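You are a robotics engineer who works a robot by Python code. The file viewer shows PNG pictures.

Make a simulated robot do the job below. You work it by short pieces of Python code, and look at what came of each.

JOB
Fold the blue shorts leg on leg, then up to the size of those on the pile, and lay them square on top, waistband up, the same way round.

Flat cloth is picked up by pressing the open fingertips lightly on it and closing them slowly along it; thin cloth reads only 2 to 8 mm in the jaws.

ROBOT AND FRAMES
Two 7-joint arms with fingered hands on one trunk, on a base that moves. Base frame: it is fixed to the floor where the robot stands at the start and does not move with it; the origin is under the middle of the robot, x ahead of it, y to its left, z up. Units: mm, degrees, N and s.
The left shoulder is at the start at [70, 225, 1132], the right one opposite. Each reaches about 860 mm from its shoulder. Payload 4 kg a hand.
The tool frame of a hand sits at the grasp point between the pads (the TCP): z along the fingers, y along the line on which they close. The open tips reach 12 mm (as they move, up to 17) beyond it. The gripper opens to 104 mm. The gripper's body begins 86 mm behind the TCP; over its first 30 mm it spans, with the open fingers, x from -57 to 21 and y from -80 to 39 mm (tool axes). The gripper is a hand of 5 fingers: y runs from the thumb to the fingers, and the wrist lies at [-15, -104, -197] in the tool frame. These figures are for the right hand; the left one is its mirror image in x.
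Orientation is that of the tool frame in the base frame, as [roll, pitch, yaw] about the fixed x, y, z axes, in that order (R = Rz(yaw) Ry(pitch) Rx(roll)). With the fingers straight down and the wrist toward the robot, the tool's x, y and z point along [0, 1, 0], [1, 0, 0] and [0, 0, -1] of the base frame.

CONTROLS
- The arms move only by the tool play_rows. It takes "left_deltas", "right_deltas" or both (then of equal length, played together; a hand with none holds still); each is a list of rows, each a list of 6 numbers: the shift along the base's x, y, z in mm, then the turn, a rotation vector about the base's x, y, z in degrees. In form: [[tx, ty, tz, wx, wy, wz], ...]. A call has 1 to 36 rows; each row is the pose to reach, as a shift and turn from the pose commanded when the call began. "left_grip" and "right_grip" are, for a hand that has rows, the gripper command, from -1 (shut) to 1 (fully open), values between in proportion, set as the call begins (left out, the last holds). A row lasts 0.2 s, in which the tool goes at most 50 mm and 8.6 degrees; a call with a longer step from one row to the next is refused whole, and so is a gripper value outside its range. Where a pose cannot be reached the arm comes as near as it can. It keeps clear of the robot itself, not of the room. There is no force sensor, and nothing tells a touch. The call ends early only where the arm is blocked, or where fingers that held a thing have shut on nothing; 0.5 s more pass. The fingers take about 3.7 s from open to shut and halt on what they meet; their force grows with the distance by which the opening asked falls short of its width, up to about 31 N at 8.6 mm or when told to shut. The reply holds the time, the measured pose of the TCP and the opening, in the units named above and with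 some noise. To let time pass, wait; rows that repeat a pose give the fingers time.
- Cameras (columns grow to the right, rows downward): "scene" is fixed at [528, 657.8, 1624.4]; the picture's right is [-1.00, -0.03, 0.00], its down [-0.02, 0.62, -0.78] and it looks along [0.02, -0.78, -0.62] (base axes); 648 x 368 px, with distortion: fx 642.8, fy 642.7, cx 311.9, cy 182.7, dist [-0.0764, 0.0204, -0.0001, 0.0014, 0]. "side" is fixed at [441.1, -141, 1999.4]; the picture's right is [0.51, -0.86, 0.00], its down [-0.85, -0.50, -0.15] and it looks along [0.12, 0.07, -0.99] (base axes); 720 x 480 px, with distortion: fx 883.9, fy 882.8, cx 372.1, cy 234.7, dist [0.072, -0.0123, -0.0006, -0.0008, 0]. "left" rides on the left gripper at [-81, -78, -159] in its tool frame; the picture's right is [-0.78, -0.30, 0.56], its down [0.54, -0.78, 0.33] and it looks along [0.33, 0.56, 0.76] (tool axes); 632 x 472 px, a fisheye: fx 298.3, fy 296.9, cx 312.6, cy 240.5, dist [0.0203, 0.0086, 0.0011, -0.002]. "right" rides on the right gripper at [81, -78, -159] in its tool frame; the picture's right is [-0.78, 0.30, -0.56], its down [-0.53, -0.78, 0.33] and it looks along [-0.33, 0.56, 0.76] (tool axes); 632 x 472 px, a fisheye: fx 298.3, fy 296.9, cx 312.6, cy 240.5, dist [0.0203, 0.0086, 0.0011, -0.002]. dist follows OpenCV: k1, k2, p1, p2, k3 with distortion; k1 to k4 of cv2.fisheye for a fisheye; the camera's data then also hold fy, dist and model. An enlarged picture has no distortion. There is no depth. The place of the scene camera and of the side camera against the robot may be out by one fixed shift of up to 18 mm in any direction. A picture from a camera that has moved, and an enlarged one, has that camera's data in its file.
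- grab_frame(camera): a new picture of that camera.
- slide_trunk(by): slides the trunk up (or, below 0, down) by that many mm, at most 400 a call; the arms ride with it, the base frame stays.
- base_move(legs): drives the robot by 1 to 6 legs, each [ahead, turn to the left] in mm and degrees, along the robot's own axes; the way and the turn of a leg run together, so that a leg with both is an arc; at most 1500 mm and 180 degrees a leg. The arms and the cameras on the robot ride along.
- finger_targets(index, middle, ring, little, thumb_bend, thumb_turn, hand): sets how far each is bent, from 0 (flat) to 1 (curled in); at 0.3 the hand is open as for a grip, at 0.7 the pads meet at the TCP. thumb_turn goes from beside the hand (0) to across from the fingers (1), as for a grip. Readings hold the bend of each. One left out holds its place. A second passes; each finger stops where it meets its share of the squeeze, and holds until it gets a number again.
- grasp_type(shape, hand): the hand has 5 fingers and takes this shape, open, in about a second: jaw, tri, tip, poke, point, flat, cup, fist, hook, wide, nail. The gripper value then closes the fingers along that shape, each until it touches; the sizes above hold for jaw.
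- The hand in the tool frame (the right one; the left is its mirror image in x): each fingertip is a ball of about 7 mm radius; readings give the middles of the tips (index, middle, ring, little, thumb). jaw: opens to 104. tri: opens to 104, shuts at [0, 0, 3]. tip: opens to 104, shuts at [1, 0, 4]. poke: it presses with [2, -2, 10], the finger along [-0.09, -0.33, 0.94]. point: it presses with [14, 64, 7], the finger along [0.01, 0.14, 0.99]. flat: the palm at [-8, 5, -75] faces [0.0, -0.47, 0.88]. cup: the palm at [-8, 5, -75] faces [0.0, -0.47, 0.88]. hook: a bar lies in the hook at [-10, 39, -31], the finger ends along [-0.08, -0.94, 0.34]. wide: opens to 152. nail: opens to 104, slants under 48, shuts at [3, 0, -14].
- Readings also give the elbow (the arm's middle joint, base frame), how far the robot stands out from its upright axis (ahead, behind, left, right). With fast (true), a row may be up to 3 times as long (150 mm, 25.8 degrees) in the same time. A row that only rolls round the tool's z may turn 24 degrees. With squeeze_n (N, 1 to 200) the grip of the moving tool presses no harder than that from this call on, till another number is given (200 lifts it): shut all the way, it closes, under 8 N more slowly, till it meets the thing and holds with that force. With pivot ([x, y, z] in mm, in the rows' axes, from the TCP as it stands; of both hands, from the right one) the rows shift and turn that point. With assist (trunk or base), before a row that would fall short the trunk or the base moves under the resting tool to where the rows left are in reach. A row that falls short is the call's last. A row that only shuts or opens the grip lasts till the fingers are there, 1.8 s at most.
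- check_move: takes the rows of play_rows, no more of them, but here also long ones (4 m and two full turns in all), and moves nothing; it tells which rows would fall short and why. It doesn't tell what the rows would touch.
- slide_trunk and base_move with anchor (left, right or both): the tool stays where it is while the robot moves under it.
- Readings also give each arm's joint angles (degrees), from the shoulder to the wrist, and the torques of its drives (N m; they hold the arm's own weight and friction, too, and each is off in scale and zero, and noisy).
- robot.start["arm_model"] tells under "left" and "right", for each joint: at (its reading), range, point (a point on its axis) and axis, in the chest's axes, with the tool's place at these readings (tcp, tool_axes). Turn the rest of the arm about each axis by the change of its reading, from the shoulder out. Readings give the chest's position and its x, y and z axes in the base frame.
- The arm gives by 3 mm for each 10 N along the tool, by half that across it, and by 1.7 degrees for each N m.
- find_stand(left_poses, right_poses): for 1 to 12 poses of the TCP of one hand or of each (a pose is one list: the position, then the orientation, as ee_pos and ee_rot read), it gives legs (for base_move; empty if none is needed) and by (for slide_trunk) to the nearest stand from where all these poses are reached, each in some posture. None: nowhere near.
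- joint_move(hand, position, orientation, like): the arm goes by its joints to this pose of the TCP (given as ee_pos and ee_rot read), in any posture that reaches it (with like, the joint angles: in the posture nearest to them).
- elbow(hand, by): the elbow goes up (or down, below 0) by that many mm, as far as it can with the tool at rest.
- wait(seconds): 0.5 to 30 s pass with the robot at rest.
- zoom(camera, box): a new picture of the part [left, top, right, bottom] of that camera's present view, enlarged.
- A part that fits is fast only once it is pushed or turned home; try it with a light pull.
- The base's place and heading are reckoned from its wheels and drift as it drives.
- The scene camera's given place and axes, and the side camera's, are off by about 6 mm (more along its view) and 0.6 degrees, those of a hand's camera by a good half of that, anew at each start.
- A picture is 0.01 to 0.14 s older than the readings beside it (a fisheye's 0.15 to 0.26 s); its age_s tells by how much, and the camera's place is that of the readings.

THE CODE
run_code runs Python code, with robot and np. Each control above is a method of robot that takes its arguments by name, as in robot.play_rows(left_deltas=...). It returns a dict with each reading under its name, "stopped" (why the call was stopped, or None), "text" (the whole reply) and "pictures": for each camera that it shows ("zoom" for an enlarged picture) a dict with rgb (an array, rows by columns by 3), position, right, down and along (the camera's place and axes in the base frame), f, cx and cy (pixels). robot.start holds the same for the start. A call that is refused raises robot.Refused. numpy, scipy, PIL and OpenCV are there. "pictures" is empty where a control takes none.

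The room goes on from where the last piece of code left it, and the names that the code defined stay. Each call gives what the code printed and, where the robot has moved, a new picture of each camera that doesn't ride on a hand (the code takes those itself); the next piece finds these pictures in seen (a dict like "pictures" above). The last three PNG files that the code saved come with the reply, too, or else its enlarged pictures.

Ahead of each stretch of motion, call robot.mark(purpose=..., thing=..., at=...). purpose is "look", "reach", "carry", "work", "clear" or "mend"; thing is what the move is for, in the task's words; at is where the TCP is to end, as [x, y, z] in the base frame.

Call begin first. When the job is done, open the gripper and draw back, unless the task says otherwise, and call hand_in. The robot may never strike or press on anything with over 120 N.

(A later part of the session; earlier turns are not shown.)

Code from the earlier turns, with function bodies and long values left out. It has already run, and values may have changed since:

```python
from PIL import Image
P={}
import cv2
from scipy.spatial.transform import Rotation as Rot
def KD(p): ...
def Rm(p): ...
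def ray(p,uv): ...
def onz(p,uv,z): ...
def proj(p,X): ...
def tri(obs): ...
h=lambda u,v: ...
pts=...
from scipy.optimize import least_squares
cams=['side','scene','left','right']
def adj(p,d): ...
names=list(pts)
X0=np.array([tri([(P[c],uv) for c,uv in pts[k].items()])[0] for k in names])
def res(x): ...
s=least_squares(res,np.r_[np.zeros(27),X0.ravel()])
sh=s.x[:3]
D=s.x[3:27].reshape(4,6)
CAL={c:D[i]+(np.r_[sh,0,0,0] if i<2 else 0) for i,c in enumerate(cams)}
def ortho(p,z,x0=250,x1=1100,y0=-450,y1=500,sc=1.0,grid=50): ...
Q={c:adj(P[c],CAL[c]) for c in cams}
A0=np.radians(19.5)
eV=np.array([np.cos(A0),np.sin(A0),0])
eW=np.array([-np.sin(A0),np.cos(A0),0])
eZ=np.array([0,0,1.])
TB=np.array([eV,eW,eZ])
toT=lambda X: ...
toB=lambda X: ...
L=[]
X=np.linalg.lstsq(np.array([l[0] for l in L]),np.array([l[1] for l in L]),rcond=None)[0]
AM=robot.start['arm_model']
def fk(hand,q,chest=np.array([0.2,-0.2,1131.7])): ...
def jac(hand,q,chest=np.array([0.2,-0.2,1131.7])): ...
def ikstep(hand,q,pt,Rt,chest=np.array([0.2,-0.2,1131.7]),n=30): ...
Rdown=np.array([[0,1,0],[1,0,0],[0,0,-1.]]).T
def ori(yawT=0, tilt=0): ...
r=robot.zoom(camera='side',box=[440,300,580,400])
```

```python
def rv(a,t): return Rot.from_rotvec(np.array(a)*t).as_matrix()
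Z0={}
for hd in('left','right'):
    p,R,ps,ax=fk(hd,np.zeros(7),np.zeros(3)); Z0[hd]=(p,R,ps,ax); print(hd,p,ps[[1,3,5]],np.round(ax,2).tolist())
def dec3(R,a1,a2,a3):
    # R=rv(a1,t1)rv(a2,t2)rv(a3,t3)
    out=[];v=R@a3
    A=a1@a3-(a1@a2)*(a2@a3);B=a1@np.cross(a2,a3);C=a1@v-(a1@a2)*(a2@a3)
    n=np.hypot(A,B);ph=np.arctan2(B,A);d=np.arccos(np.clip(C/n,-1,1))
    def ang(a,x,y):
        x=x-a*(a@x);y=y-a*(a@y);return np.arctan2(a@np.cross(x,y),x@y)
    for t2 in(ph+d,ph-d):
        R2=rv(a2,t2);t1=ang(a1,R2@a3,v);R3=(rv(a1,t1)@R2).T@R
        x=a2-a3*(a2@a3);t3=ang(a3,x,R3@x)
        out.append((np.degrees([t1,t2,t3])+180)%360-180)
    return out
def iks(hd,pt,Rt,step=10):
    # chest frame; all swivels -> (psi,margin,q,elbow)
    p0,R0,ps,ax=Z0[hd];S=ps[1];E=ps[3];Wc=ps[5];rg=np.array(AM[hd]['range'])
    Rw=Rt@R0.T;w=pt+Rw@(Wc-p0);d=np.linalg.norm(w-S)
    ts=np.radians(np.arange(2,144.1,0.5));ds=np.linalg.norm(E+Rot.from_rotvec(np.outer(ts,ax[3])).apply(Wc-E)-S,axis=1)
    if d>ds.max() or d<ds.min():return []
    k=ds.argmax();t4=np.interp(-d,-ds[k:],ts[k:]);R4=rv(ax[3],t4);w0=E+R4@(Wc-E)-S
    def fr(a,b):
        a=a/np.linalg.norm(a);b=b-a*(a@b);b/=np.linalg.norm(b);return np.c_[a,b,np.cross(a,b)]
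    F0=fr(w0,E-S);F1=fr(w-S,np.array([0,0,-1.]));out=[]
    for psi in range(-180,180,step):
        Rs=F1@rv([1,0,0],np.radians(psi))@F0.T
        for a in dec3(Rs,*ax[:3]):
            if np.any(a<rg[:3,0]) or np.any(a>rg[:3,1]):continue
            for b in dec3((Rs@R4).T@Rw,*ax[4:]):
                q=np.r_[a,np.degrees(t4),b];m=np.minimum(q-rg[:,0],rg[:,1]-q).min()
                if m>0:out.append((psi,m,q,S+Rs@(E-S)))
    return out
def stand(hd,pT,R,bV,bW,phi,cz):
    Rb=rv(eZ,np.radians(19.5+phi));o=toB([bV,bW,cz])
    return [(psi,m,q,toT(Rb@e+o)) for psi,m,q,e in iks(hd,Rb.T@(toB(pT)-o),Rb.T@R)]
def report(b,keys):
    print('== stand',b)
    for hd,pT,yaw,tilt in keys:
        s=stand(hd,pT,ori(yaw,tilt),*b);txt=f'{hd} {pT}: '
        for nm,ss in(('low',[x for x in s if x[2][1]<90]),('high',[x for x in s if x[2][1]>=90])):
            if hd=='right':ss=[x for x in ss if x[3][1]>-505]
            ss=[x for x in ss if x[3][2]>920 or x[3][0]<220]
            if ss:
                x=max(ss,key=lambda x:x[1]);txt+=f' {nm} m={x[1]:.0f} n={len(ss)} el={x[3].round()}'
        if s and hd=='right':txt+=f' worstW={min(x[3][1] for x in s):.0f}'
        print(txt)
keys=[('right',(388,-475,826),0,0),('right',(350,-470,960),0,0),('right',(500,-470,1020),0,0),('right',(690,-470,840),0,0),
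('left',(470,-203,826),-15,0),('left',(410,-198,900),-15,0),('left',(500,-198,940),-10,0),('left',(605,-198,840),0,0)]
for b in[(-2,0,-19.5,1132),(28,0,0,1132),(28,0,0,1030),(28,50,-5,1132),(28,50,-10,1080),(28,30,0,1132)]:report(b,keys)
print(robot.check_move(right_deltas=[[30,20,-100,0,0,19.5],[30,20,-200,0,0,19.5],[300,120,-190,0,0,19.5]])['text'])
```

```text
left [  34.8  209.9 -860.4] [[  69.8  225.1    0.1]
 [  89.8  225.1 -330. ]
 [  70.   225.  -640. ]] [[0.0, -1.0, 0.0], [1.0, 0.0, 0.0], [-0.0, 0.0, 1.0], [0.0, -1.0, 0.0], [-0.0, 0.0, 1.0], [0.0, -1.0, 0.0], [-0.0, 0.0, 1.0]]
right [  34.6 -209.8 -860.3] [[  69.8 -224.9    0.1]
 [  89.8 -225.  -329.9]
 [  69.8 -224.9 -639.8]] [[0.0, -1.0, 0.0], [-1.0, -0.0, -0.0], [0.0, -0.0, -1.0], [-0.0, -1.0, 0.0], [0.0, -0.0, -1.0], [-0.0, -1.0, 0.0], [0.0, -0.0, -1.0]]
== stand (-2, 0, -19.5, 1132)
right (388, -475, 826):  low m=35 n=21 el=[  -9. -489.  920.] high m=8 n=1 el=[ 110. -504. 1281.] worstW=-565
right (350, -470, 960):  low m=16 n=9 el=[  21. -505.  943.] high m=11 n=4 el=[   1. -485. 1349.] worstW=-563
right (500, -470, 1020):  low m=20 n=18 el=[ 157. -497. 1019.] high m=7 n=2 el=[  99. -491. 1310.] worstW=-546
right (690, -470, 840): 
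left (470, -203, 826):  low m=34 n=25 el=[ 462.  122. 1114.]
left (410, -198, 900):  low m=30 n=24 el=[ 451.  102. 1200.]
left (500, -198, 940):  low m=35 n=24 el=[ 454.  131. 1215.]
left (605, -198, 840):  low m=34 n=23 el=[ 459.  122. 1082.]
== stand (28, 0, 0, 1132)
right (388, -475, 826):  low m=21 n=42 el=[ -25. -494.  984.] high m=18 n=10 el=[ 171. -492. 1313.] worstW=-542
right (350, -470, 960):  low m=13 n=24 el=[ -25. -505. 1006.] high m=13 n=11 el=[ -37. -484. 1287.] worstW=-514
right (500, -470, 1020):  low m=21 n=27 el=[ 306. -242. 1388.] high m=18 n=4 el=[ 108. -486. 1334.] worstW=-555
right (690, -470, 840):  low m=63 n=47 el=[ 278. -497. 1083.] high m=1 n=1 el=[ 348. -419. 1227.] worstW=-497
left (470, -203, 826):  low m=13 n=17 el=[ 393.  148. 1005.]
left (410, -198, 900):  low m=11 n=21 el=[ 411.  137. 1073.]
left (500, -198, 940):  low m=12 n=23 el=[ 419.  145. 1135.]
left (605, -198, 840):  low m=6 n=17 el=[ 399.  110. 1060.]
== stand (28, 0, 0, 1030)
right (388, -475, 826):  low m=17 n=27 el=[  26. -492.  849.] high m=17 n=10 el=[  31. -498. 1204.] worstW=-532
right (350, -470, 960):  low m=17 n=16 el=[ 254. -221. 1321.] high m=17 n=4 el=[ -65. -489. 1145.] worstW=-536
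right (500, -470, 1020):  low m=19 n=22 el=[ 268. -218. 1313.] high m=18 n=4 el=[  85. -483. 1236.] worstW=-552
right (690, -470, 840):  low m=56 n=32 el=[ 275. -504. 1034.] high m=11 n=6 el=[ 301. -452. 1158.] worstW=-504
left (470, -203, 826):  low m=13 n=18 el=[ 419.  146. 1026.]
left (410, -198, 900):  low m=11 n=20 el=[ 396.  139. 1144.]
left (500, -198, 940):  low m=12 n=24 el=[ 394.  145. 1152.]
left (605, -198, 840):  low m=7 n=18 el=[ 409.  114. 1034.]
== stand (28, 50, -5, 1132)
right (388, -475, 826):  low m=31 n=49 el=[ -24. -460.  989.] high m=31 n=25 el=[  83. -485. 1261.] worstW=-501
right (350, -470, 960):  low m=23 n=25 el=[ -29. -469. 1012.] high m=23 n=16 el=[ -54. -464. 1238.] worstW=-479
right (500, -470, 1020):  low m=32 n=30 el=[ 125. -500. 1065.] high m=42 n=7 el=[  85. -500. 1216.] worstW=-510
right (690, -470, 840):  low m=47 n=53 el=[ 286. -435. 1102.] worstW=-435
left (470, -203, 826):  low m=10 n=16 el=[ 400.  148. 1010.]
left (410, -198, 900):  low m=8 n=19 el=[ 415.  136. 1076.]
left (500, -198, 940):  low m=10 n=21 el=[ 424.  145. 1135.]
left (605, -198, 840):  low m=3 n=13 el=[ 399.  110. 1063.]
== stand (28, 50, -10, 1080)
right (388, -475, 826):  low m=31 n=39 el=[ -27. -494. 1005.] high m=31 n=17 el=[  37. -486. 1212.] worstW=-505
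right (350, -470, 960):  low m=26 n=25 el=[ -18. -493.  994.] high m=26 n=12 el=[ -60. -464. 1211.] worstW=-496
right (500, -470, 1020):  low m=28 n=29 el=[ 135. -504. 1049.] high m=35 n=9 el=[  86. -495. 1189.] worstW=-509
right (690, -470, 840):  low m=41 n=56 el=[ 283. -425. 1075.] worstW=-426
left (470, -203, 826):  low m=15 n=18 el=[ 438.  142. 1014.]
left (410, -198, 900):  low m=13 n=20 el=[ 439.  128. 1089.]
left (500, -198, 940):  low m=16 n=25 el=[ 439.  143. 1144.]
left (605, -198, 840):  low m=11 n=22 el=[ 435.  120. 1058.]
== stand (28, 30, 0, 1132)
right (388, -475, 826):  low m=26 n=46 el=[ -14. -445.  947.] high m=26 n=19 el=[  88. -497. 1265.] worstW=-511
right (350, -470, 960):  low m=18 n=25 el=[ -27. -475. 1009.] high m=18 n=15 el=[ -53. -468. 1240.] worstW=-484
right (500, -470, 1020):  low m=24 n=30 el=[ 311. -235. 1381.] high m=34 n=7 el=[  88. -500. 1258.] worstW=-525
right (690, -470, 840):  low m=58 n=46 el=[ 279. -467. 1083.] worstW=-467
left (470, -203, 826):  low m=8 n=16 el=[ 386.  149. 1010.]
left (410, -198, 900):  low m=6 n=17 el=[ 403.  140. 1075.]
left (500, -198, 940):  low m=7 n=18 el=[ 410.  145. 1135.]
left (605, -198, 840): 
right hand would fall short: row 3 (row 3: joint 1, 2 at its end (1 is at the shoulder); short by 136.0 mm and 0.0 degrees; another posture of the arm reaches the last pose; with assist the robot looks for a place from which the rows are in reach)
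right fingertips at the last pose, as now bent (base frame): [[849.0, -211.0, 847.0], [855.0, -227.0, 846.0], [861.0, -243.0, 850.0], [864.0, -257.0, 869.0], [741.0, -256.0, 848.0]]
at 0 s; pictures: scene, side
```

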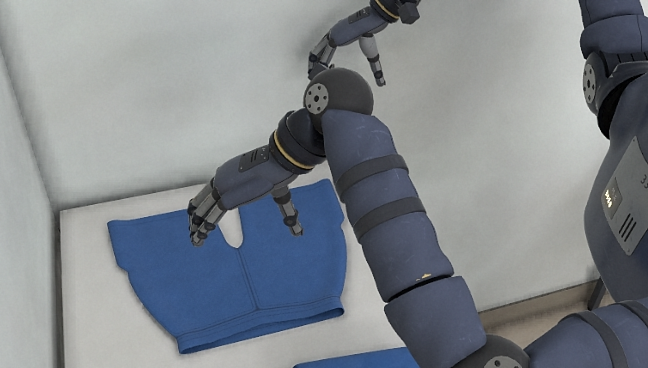

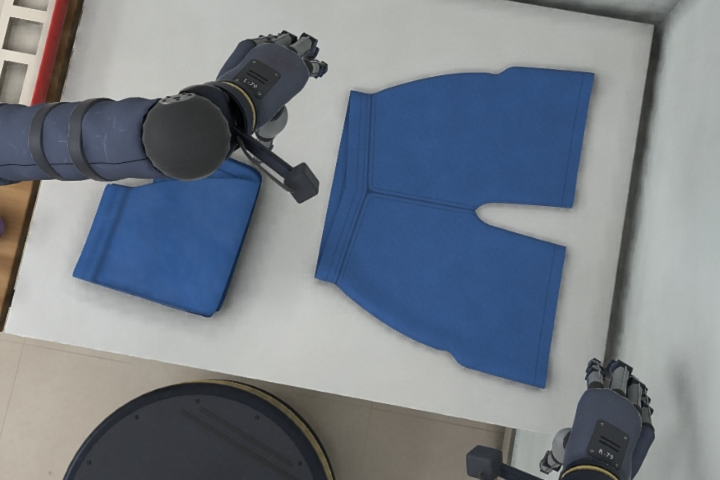

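```python
def simway(hd,q,b,way,verbose=True):
    bV,bW,phi,cz=b;Rb=rv(eZ,np.radians(19.5+phi));o=toB([bV,bW,cz]);z=np.zeros(3);q=np.array(q,float)
    p,R,_,_=fk(hd,q,z);rg=np.array(AM[hd]['range'])
    for pT,yaw,tilt in way:
        pt=Rb.T@(toB(pT)-o);Rt=Rb.T@ori(yaw,tilt);rvv=Rot.from_matrix(Rt@R.T).as_rotvec();mw=0
        for s_ in np.linspace(0,1,13)[1:]:
            q,e=ikstep(hd,q,p+(pt-p)*s_,rv(rvv,s_)@R,z,n=6);el=toT(Rb@fk(hd,q,z)[2][3]+o);mw=min(mw,el[1])
        p,R=pt,Rt
        if verbose:print(hd,pT,q.round(),round(e,1),'el',el.round(),'minW',round(mw),'margin',round(np.minimum(q-rg[:,0],rg[:,1]-q).min()))
    return q
qR=robot.start['right_joint angles'];qL=robot.start['left_joint angles']
wayR=[((388,-475,880),0,0),((388,-475,826),0,0),((350,-470,960),0,0),((500,-470,1020),0,0),((620,-470,960),0,0),((680,-470,840),0,0),((620,-440,950),0,0)]
wayL=[((470,-203,880),-15,0),((470,-203,826),-15,0),((410,-198,900),-15,0),((500,-198,940),-10,0),((595,-198,840),0,0)]
for b in[(30,0,0,1030),(30,0,0,980),(30,0,5,1030),(30,0,-4,1030)]:
    print(b);simway('right',qR,b,wayR);simway('left',qL,b,wayL)
rows=[[0,0,0,0,0,0]]*20+[[20*i,30*i/3,0,0,0,0] for i in range(1,16)]
print(robot.check_move(right_deltas=rows)['text'][:900])
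rows=[[20*i,30*i/3,0,0,0,0] for i in range(1,16)]
print(robot.check_move(right_deltas=rows)['text'][:900])
q=np.array(qR);p=np.array(robot.start['right_ee_pos'])
for r_ in rows:
    q,e=ikstep('right',q,p+r_[:3],Rdown,n=10);print(q.round(),round(e,1))
r=robot.zoom(camera='side',box=[0,0,120,340]); Image.fromarray(r['pictures']['zoom']['rgb']).save('b.png')
r=robot.zoom(camera='left',box=[100,330,320,472]); Image.fromarray(r['pictures']['zoom']['rgb']).save('c.png')
```

```text
(30, 0, 0, 1030)
right (388, -475, 880) [ 36. 129. -51. 126. 106. -30.   8.] 0.0 el [  -4. -492. 1195.] minW -502 margin 18
right (388, -475, 826) [ 29. 126. -56. 127.  93. -20.  18.] 0.0 el [  23. -503. 1192.] minW -503 margin 17
right (350, -470, 960) [ 47. 137. -47. 127. 122. -44.  -2.] 0.0 el [ -62. -460. 1197.] minW -498 margin 10
right (500, -470, 1020) [ 10. 126.  -8. 102. 122. -50.   6.] 0.0 el [  85. -494. 1222.] minW -494 margin 21
right (620, -470, 960) [-26. 129.  12.  83. 126. -41.   3.] 0.0 el [ 210. -479. 1211.] minW -494 margin 18
right (680, -470, 840) [-52. 132.  21.  72. 129. -29.  -1.] 0.0 el [ 288. -466. 1154.] minW -478 margin 14
right (620, -440, 950) [-26. 132.  10.  88. 125. -36.   8.] 0.0 el [ 215. -466. 1224.] minW -468 margin 15
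left (470, -203, 880) [  83.  -12.  -76.   91.   46. -101.   78.] 0.0 el [416. 135. 996.] minW 0 margin 11
left (470, -203, 826) [ 78. -11. -81.  92.  41. -97.  80.] 0.0 el [414. 141. 967.] minW 0 margin 12
left (410, -198, 900) [  84.  -15.  -74.  100.   48. -110.   85.] 0.0 el [ 412.  121. 1001.] minW 0 margin 5
left (500, -198, 940) [  89.  -14.  -70.   84.   48. -104.   75.] 0.0 el [ 415.  127. 1031.] minW 0 margin 9
left (595, -198, 840) [ 82. -16. -78.  64.  40. -90.  75.] 0.0 el [408. 113. 991.] minW 0 margin 7
(30, 0, 0, 980)
right (388, -475, 880) [ 42. 129. -46. 124. 113. -40.   5.] 0.0 el [ -21. -489. 1137.] minW -502 margin 18
right (388, -475, 826) [ 38. 127. -53. 126. 104. -31.   9.] 0.0 el [  -6. -497. 1136.] minW -497 margin 18
right (350, -470, 960) [ 49. 136. -39. 122. 125. -54.  -1.] 0.0 el [ -64. -463. 1141.] minW -493 margin 11
right (500, -470, 1020) [  9. 128.  -3.  96. 127. -57.   3.] 0.0 el [  86. -484. 1185.] minW -488 margin 19
right (620, -470, 960) [-23. 132.  13.  78. 131. -47.  -1.] 0.0 el [ 206. -468. 1178.] minW -484 margin 15
right (680, -470, 840) [-46. 133.  19.  71. 133. -34.  -3.] 0.0 el [ 279. -461. 1127.] minW -468 margin 14
right (620, -440, 950) [-23. 135.  11.  84. 130. -43.   5.] 0.0 el [ 208. -457. 1189.] minW -461 margin 12
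left (470, -203, 880) [  89.  -13.  -72.   89.   50. -103.   76.] 0.0 el [416. 130. 978.] minW 0 margin 10
left (470, -203, 826) [  83.  -12.  -77.   92.   46. -100.   79.] 0.0 el [417. 137. 948.] minW 0 margin 11
left (410, -198, 900) [  90.  -16.  -69.   97.   53. -112.   84.] 0.0 el [412. 116. 986.] minW 0 margin 3
left (500, -198, 940) [  95.  -15.  -66.   80.   52. -106.   73.] 0.0 el [ 411.  121. 1016.] minW 0 margin 8
left (595, -198, 840) [ 87. -17. -75.  63.  44. -93.  73.] 0.0 el [410. 110. 971.] minW 0 margin 6
(30, 0, 5, 1030)
right (388, -475, 880) [ 45. 134. -62. 127. 109. -30.   3.] 0.0 el [  -5. -478. 1192.] minW -493 margin 13
right (388, -475, 826) [ 38. 131. -68. 128.  98. -19.  10.] 0.0 el [  24. -489. 1194.] minW -489 margin 16
right (350, -470, 960) [ 54. 143. -54. 127. 123. -45.  -6.] 0.0 el [ -61. -445. 1190.] minW -485 margin 4
right (500, -470, 1020) [ 22. 128. -21. 104. 122. -51.   4.] 0.0 el [  85. -487. 1219.] minW -487 margin 19
right (620, -470, 960) [-15. 124.   2.  86. 122. -42.   4.] 0.0 el [ 209. -484. 1205.] minW -491 margin 23
right (680, -470, 840) [-44. 125.  13.  76. 125. -28.   1.] 0.0 el [ 289. -472. 1156.] minW -483 margin 22
right (620, -440, 950) [-15. 128.   0.  91. 121. -38.  10.] 0.0 el [ 214. -472. 1219.] minW -474 margin 19
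left (470, -203, 880) [ 84. -18. -77.  87.  46. -98.  76.] 0.0 el [ 396.  139. 1000.] minW 0 margin 5
left (470, -203, 826) [ 79. -17. -82.  88.  42. -94.  78.] 0.0 el [394. 144. 972.] minW 0 margin 6
left (410, -198, 900) [  84.  -20.  -75.   96.   48. -107.   83.] 0.0 el [ 394.  129. 1005.] minW 0 margin 3
left (500, -198, 940) [  90.  -20.  -70.   79.   48. -101.   73.] 0.0 el [ 394.  128. 1036.] minW 0 margin 3
left (595, -198, 840) [ 83. -23. -78.  57.  41. -87.  72.] 7.3 el [386. 110. 997.] minW 0 margin 0
(30, 0, -4, 1030)
right (388, -475, 880) [ 28. 124. -42. 125. 104. -30.  12.] 0.0 el [  -5. -503. 1192.] minW -508 margin 19
right (388, -475, 826) [ 21. 121. -45. 126.  89. -22.  22.] 0.0 el [  19. -515. 1184.] minW -515 margin 18
right (350, -470, 960) [ 41. 132. -40. 126. 120. -43.   1.] 0.0 el [ -62. -472. 1201.] minW -510 margin 15
right (500, -470, 1020) [  0. 127.   2.  99. 123. -49.   6.] 0.0 el [  85. -494. 1228.] minW -499 margin 20
right (620, -470, 960) [-33. 133.  18.  80. 129. -40.   1.] 0.0 el [ 210. -474. 1213.] minW -493 margin 14
right (680, -470, 840) [-57. 137.  26.  68. 132. -30.  -3.] 0.0 el [ 287. -462. 1149.] minW -474 margin 9
right (620, -440, 950) [-32. 137.  16.  84. 128. -36.   7.] 0.0 el [ 215. -462. 1225.] minW -463 margin 10
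left (470, -203, 880) [  82.   -8.  -75.   95.   46. -103.   80.] 0.0 el [432. 132. 993.] minW 0 margin 12
left (470, -203, 826) [ 78.  -7. -81.  96.  41. -99.  82.] 0.0 el [429. 138. 964.] minW 0 margin 16
left (410, -198, 900) [  83.  -11.  -73.  103.   48. -112.   87.] 0.0 el [427. 115. 997.] minW 0 margin 3
left (500, -198, 940) [  88.  -10.  -69.   87.   48. -107.   77.] 0.0 el [ 432.  124. 1028.] minW 0 margin 8
left (595, -198, 840) [ 81. -11. -77.  69.  40. -93.  77.] 0.0 el [427. 117. 986.] minW 0 margin 12
right hand would fall short: row 32, 33, 34, 35 (row 32: joint 1, 2 at its end (1 is at the shoulder); short by 17.0 mm and 0.0 degrees; another posture of the arm reaches the last pose; with assist the robot looks for a place from which the rows are in reach)
right fingertips at the last pose, as now bent (base frame): [[854.0, -200.0, 1037.0], [855.0, -217.0, 1036.0], [855.0, -234.0, 1040.0], [853.0, -249.0, 1059.0], [737.0, -206.0, 1038.0]]
right hand would fall short: row 12, 13, 14, 15 (row 12: joint 1, 2 at its end (1 is at the shoulder); short by 17.0 mm and 0.0 degrees; another posture of the arm reaches the last pose; with assist the robot looks for a place from which the rows are in reach)
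right fingertips at the last pose, as now bent (base frame): [[854.0, -200.0, 1037.0], [855.0, -217.0, 1036.0], [855.0, -234.0, 1040.0], [853.0, -249.0, 1059.0], [737.0, -206.0, 1038.0]]
[-13. 133.   7. 114. 102. -35.  41.] 0.0
[-18. 135.  11. 111. 103. -34.  41.] 0.0
[-22. 138.  14. 107. 104. -34.  41.] 0.0
[-27. 140.  17. 103. 106. -34.  41.] 0.0
[-31. 142.  20.  99. 108. -34.  40.] 0.0
[-34. 144.  22.  95. 110. -34.  39.] 0.0
[-38. 147.  25.  90. 112. -35.  38.] 0.0
[-42. 147.  29.  85. 111. -37.  37.] 4.8
[-47. 147.  35.  80. 110. -41.  37.] 10.5
[-52. 147.  41.  74. 108. -44.  36.] 18.0
[-58. 147.  49.  68. 105. -48.  34.] 30.3
[-63. 147.  56.  62. 101. -52.  32.] 50.5
[-66. 147.  62.  55.  99. -54.  30.] 84.4
[-66. 147.  64.  49. 100. -55.  28.] 129.9
[-66. 147.  64.  44. 101. -55.  25.] 175.2
at 0 s; pictures: scene, side, b.png, c.png
```

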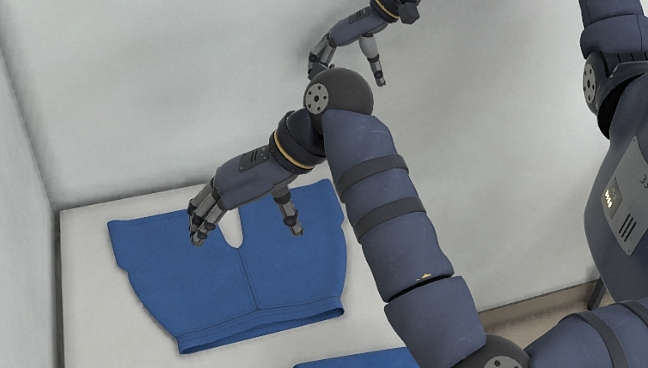

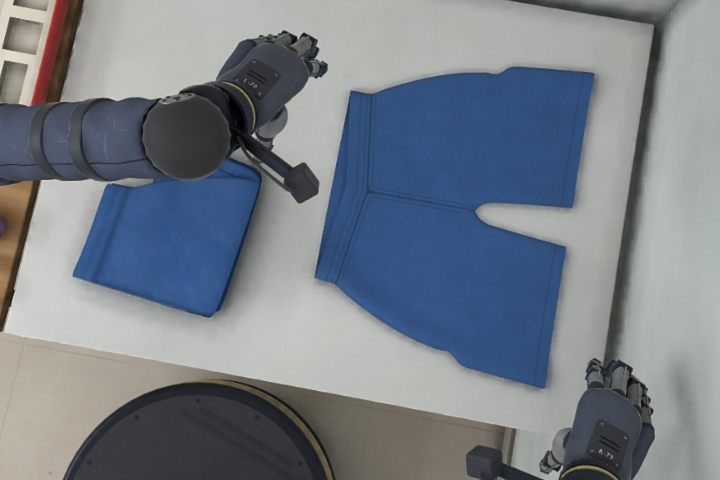

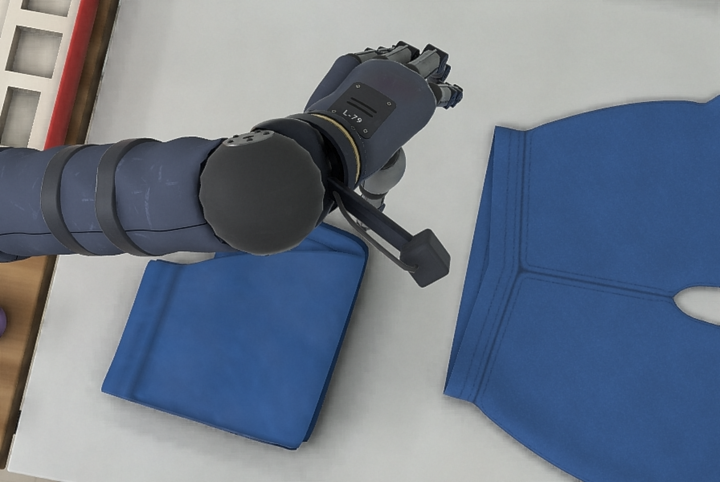

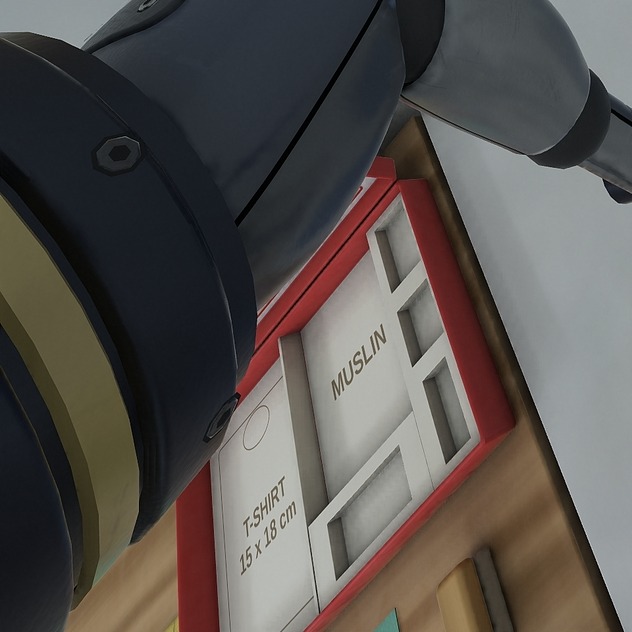

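```python
def st(r):
    global last
    last=r
    print('t',r['t'],'stopped',r['stopped'],'base',r['robot x, y, heading'],'chest',r['chest position'])
    for hd in('left','right'):
        print(hd,'T',toT(r[hd+'_ee_pos']),r[hd+'_ee_rot'],'gap',r[hd+'_finger_gap'],'el',toT(r[hd+'_elbow']).round(),'q',r[hd+'_joint angles'],'tq',r[hd+'_joint torques'])
robot.mark(purpose='reach',thing='near side edge of the blue shorts',at=toB([388,-475,826]).round().tolist())
r=robot.base_move(legs=[[32,19.5]]);st(r)
if not r['stopped']:
    r=robot.slide_trunk(by=-100);st(r)
P1={c:robot.grab_frame(camera=c)['pictures'][c] for c in cams}
Image.fromarray(P1['left']['rgb']).resize((1264,944),Image.LANCZOS).save('a.png')
Image.fromarray(P1['right']['rgb']).resize((1264,944),Image.LANCZOS).save('b.png')
r=robot.zoom(camera='side',box=[50,130,290,340]);ZP=r['pictures']['zoom']
Image.fromarray(ZP['rgb']).save('c.png')
```

```text
t 2.1 stopped None base [32.9, 3.5, 19.7] chest [31.3, 4.6, 1131.7]
left T [ 654.3   67.8 1074.4] [-180.0, -0.1, 109.5] gap 103.8 el [ 414.  327. 1134.] q [88.7, 22.0, -62.9, 87.8, 54.2, -97.4, 54.8] tq [22.37, 1.08, 5.57, 2.0, -0.5, 0.57, -0.07]
right T [ 527.  -362.  1039.8] [180.0, -0.1, 109.5] gap 103.8 el [ 150. -479. 1344.] q [-7.7, 131.0, 3.0, 117.1, 100.7, -35.6, 39.9] tq [7.7, 8.95, 5.32, -4.27, -0.29, 0.54, -0.05]
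t 3.9 stopped None base [32.9, 3.5, 19.7] chest [31.1, 5.1, 1032.1]
left T [654.5  68.5 975.5] [-180.0, 0.0, 109.6] gap 103.8 el [ 415.  326. 1035.] q [88.8, 22.0, -62.9, 87.7, 54.2, -97.4, 54.7] tq [22.21, 1.93, 5.37, 2.13, -0.56, 0.69, -0.01]
right T [ 527.1 -361.7  941.1] [179.9, -0.1, 109.5] gap 103.8 el [ 150. -479. 1245.] q [-7.5, 130.9, 2.9, 117.1, 100.8, -35.7, 39.8] tq [7.26, 8.44, 5.04, -4.07, -0.35, 0.61, -0.01]
at 4 s; pictures: scene, side, a.png, b.png, c.png
```

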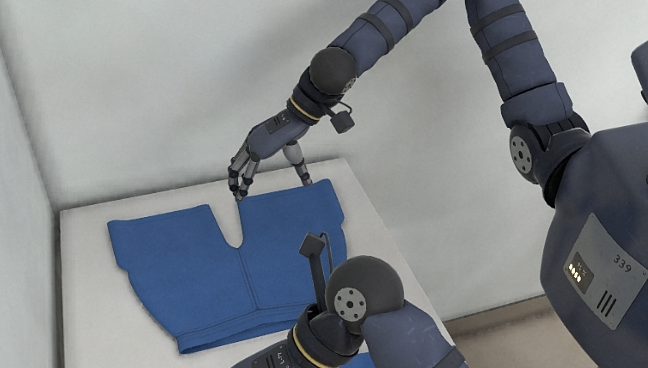

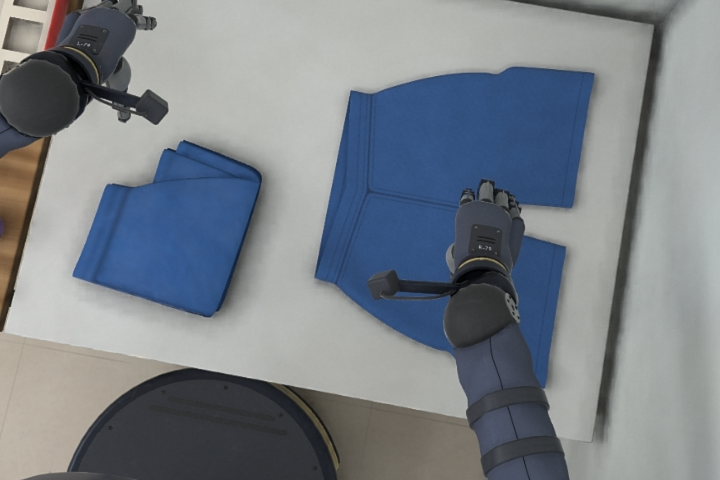

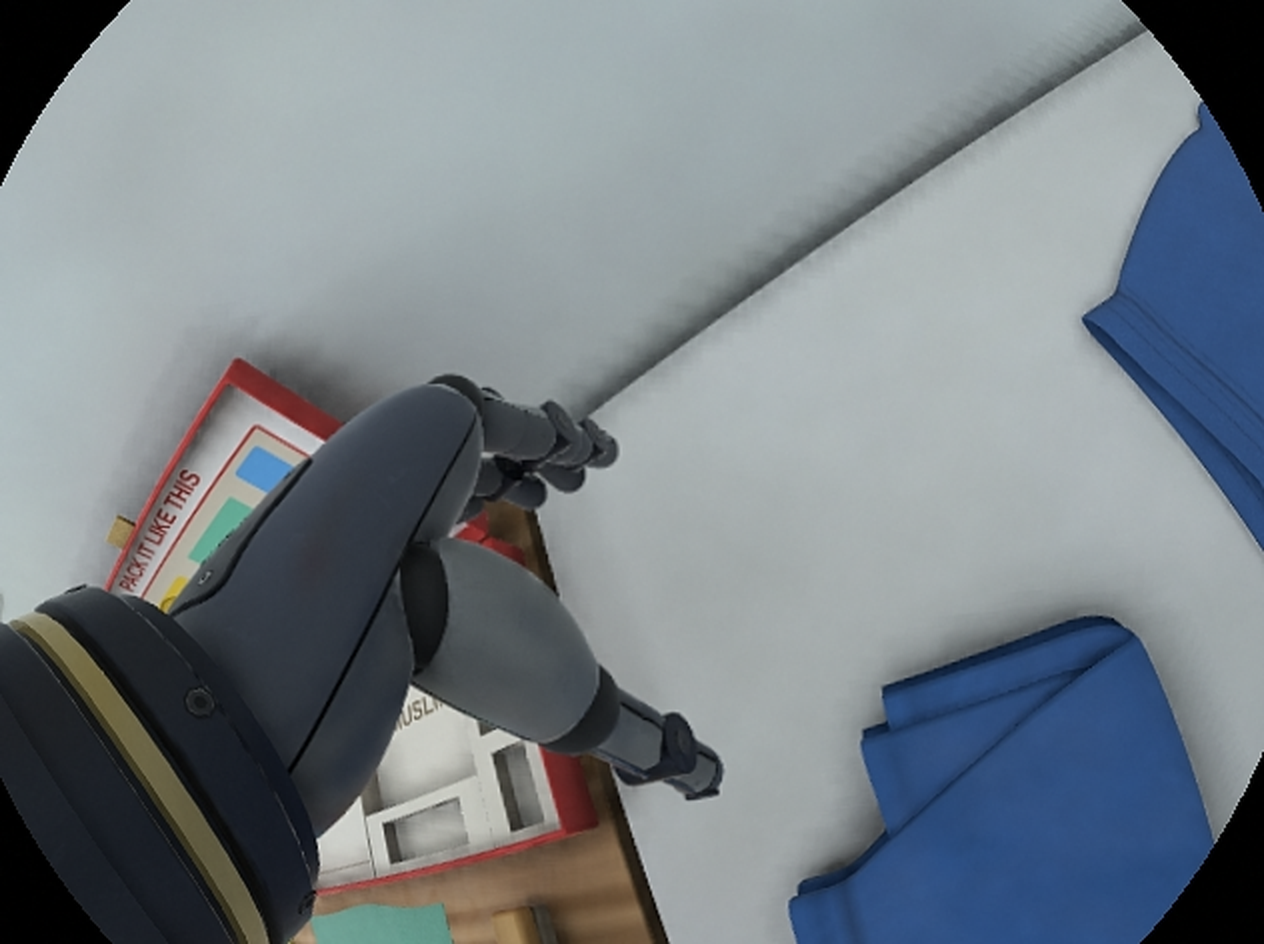

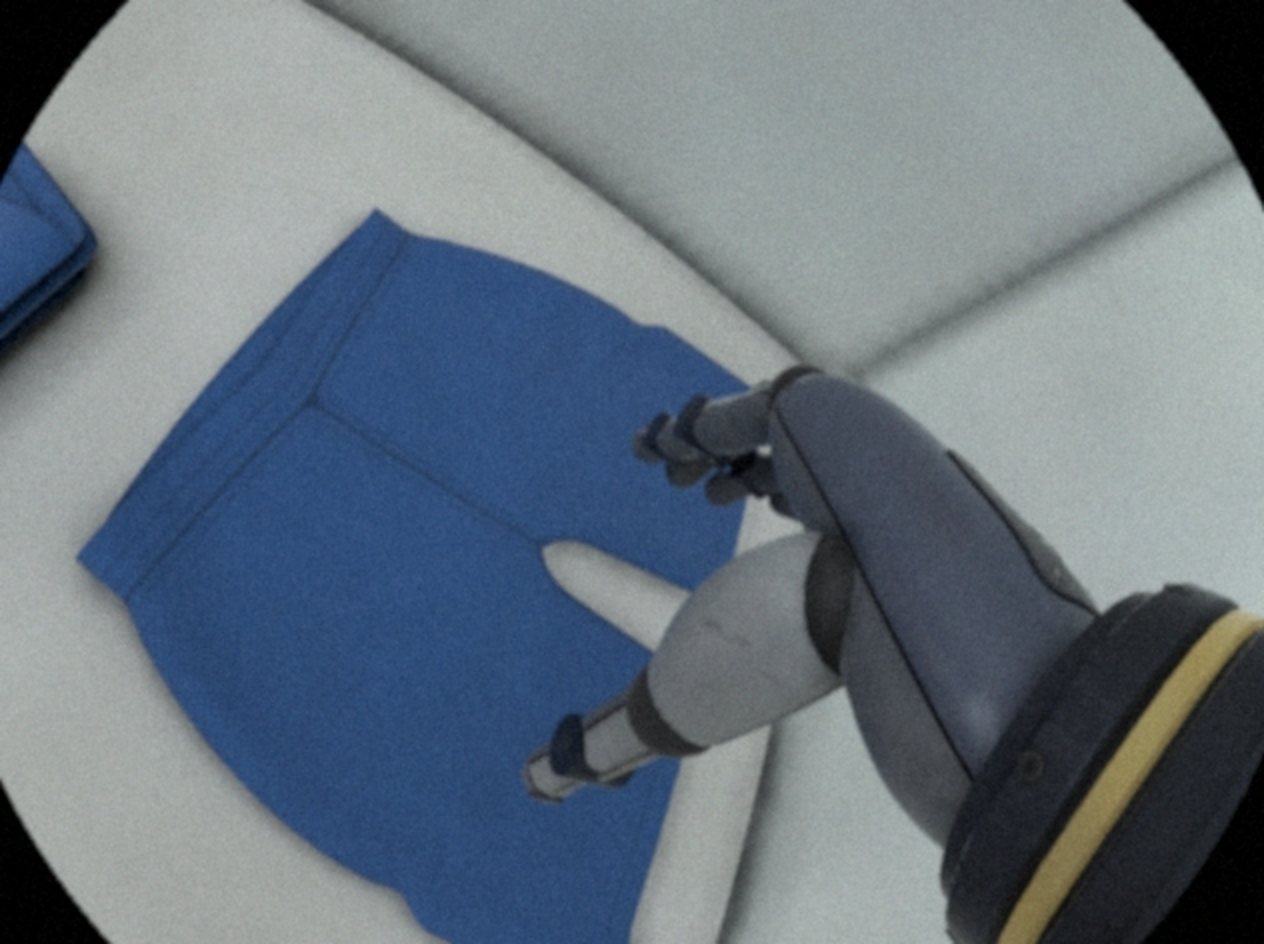

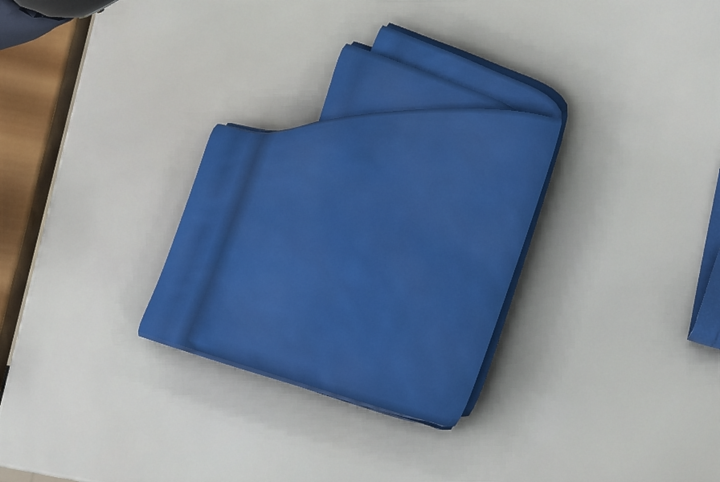

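```python
ZPc=adj(ZP,CAL['side'])
pp={
'pile_wb_far':[(ZPc,(217,125)),(P1['left'],h(791,900))],
'pile_hem1':[(ZPc,(348,43)),(P1['left'],h(862,742))],
'pile_hem2':[(ZPc,(382,26)),(P1['left'],h(884,697))],
'pile_fold_far':[(ZPc,(561,117)),(P1['left'],h(1137,637)),(P1['right'],h(85,232))],
'farwaist':[(Q['side'],(351,91)),(P1['left'],h(1082,319)),(P1['right'],h(377,208)),(P['left'],h(771,521)),(P['right'],h(168,120))],
'nearwaist':[(Q['side'],(315,278)),(P1['right'],h(77,558)),(P['left'],h(1041,766)),(P['right'],h(7,372))],
'crotch':[(Q['side'],(475,210)),(P1['right'],h(541,549)),(P['left'],h(1071,419)),(P['right'],h(321,299))],
'seamT':[(Q['side'],(369.5,191)),(P1['right'],h(313,402)),(P['left'],h(949,580)),(P['right'],h(148,243))],
}
for k,o in pp.items():
    X,e=tri(o);print(k,toT(X),e)
def Rof(e): return Rot.from_euler('xyz',e,degrees=True).as_matrix()
CMD={hd:(np.array(last[hd+'_ee_pos']),Rof(last[hd+'_ee_rot'])) for hd in('left','right')}
from scipy.interpolate import PchipInterpolator, CubicSpline
def mkpath(hd,way,n,ts=None,ease=True):
    # way: list of (posT,yaw,tilt) or (posT,R); returns n poses
    p0,R0=CMD[hd];ps=[p0]+[toB(w[0]) for w in way]
    rs=[np.zeros(3)]+[Rot.from_matrix((ori(*w[1:]) if len(w)==3 else w[1])@R0.T).as_rotvec(degrees=True) for w in way]
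    ps=np.array(ps);rs=np.array(rs)
    if ts is None:
        d=np.linalg.norm(np.diff(ps,axis=0),axis=1)+3*np.linalg.norm(np.diff(rs,axis=0),axis=1)+1e-3;ts=np.r_[0,np.cumsum(d)]/d.sum()
    else: ts=np.r_[0,ts]
    s=np.arange(1,n+1)/n
    if ease:s=0.5*s+0.5*(3*s**2-2*s**3)
    f=PchipInterpolator(ts,np.c_[(ps-p0)@TB.T,rs])(s);f[:,:3]=f[:,:3]@TB
    return f
def play(L=None,R=None,check=False,**kw):
    a=dict(kw)
    if L is not None:a['left_deltas']=np.round(L,2).tolist()
    if R is not None:a['right_deltas']=np.round(R,2).tolist()
    if check:
        print(robot.check_move(**{k:v for k,v in a.items() if 'deltas' in k})['text'][:700]);return
    r=robot.play_rows(**a)
    for hd,rows in(('left',L),('right',R)):
        if rows is not None:
            p,Rr=CMD[hd];CMD[hd]=(p+np.array(rows[-1][:3]),Rot.from_rotvec(rows[-1][3:],degrees=True).as_matrix()@Rr)
    st(r)
    print('err',{hd:toT(np.array(r[hd+'_ee_pos'])-CMD[hd][0]).round(1).tolist() for hd in CMD})
    if r['stopped'] or 'short' in r['text']:print(r['text'][:600])
    return r
Lr=mkpath('left',[((560,-90,945),-8,0),((468,-200,872),-15,0)],12)
Rr=mkpath('right',[((387,-475,872),0,0)],12)
play(Lr,Rr,check=True)
```

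```text
pile_wb_far [526.8 112.2 843.4] [0.6, 0.6]
pile_hem1 [587.2  46.6 851.9] [0.4, 0.4]
pile_hem2 [601.5  29.5 849.6] [0.1, 0.1]
pile_fold_far [567.8 -84.  854.3] [1.0, 2.1, 2.2]
farwaist [ 721.4 -176.3  817.7] [1.2, 1.1, 1.1, 2.5, 1.7]
nearwaist [ 457.1 -179.6  823.4] [0.5, 1.4, 2.0, 1.0]
crotch [ 587.8 -373.9  814.1] [2.3, 2.2, 2.1, 1.1]
seamT [ 587.  -228.3  817.7] [1.4, 2.5, 1.3, 0.3]
every row is in reach
left fingertips at the last pose, as now bent (base frame): [[566.0, -34.0, 868.0], [566.0, -17.0, 867.0], [566.0, 0.0, 871.0], [561.0, 15.0, 890.0], [449.0, -37.0, 869.0]]
right fingertips at the last pose, as now bent (base frame): [[576.0, -293.0, 868.0], [583.0, -309.0, 867.0], [588.0, -325.0, 871.0], [592.0, -340.0, 890.0], [468.0, -338.0, 869.0]]
at 4 s; pictures: scene, side
```

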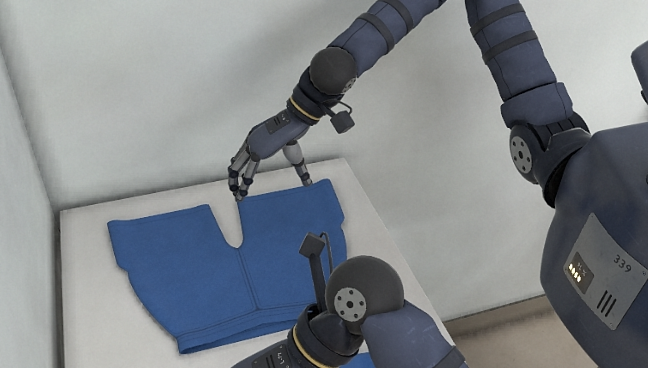

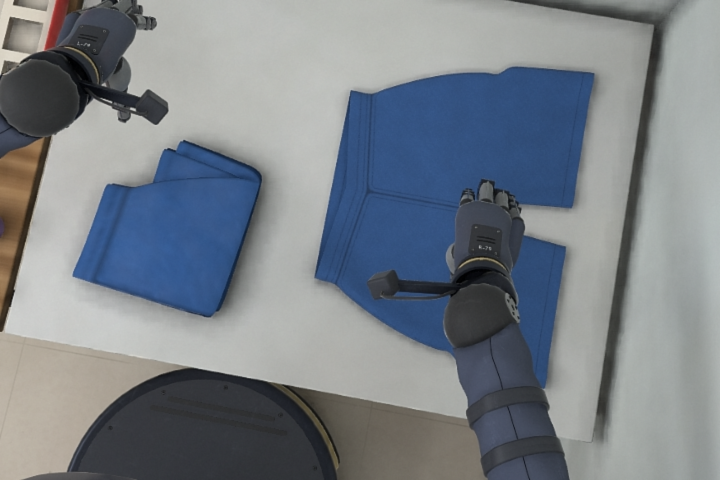

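```python
robot.mark(purpose='reach',thing='near waist corner and near hem corner of the blue shorts',at=toB([387,-475,826]).round().tolist())
r=play(Lr,Rr,left_grip=0.0,right_grip=0.0)
print(r['left_fingertips'],r['right_fingertips'],r['stands out'])
P2={c:robot.grab_frame(camera=c)['pictures'][c] for c in cams}
Image.fromarray(P2['left']['rgb']).resize((1264,944),Image.LANCZOS).save('a.png')
Image.fromarray(P2['right']['rgb']).resize((1264,944),Image.LANCZOS).save('b.png')
```

```text
t 6.8 stopped None base [32.9, 3.5, 19.7] chest [31.6, 5.1, 1032.7]
left T [ 468.1 -200.1  870.7] [179.8, -0.1, 94.6] gap 51.3 el [ 422.  147. 1066.] q [95.9, -9.1, -88.7, 94.1, 58.6, -89.1, 88.8] tq [17.94, 2.62, 5.78, 0.25, -0.71, 0.18, -0.02]
right T [ 387.3 -474.8  870.3] [180.0, 0.0, 109.5] gap 51.6 el [   3. -497. 1203.] q [33.6, 129.1, -52.1, 127.7, 103.4, -26.1, 10.6] tq [1.06, 9.22, 5.62, -2.56, -0.08, 0.58, -0.02]
err {'left': [0.1, -0.1, -1.3], 'right': [0.3, 0.2, -1.7]}
[[-6.7, 33.2, 4.0], [11.1, 32.6, 4.2], [26.8, 33.7, -0.2], [42.4, 35.2, -11.9], [-0.1, -34.7, 3.1]] [[5.9, 33.6, 4.7], [-10.8, 34.1, 3.6], [-27.0, 34.0, -0.4], [-41.6, 34.8, -11.5], [0.6, -34.0, 3.0]] [510.0, 270.0, 310.0, 560.0]
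at 7 s; pictures: scene, side, a.png, b.png
```

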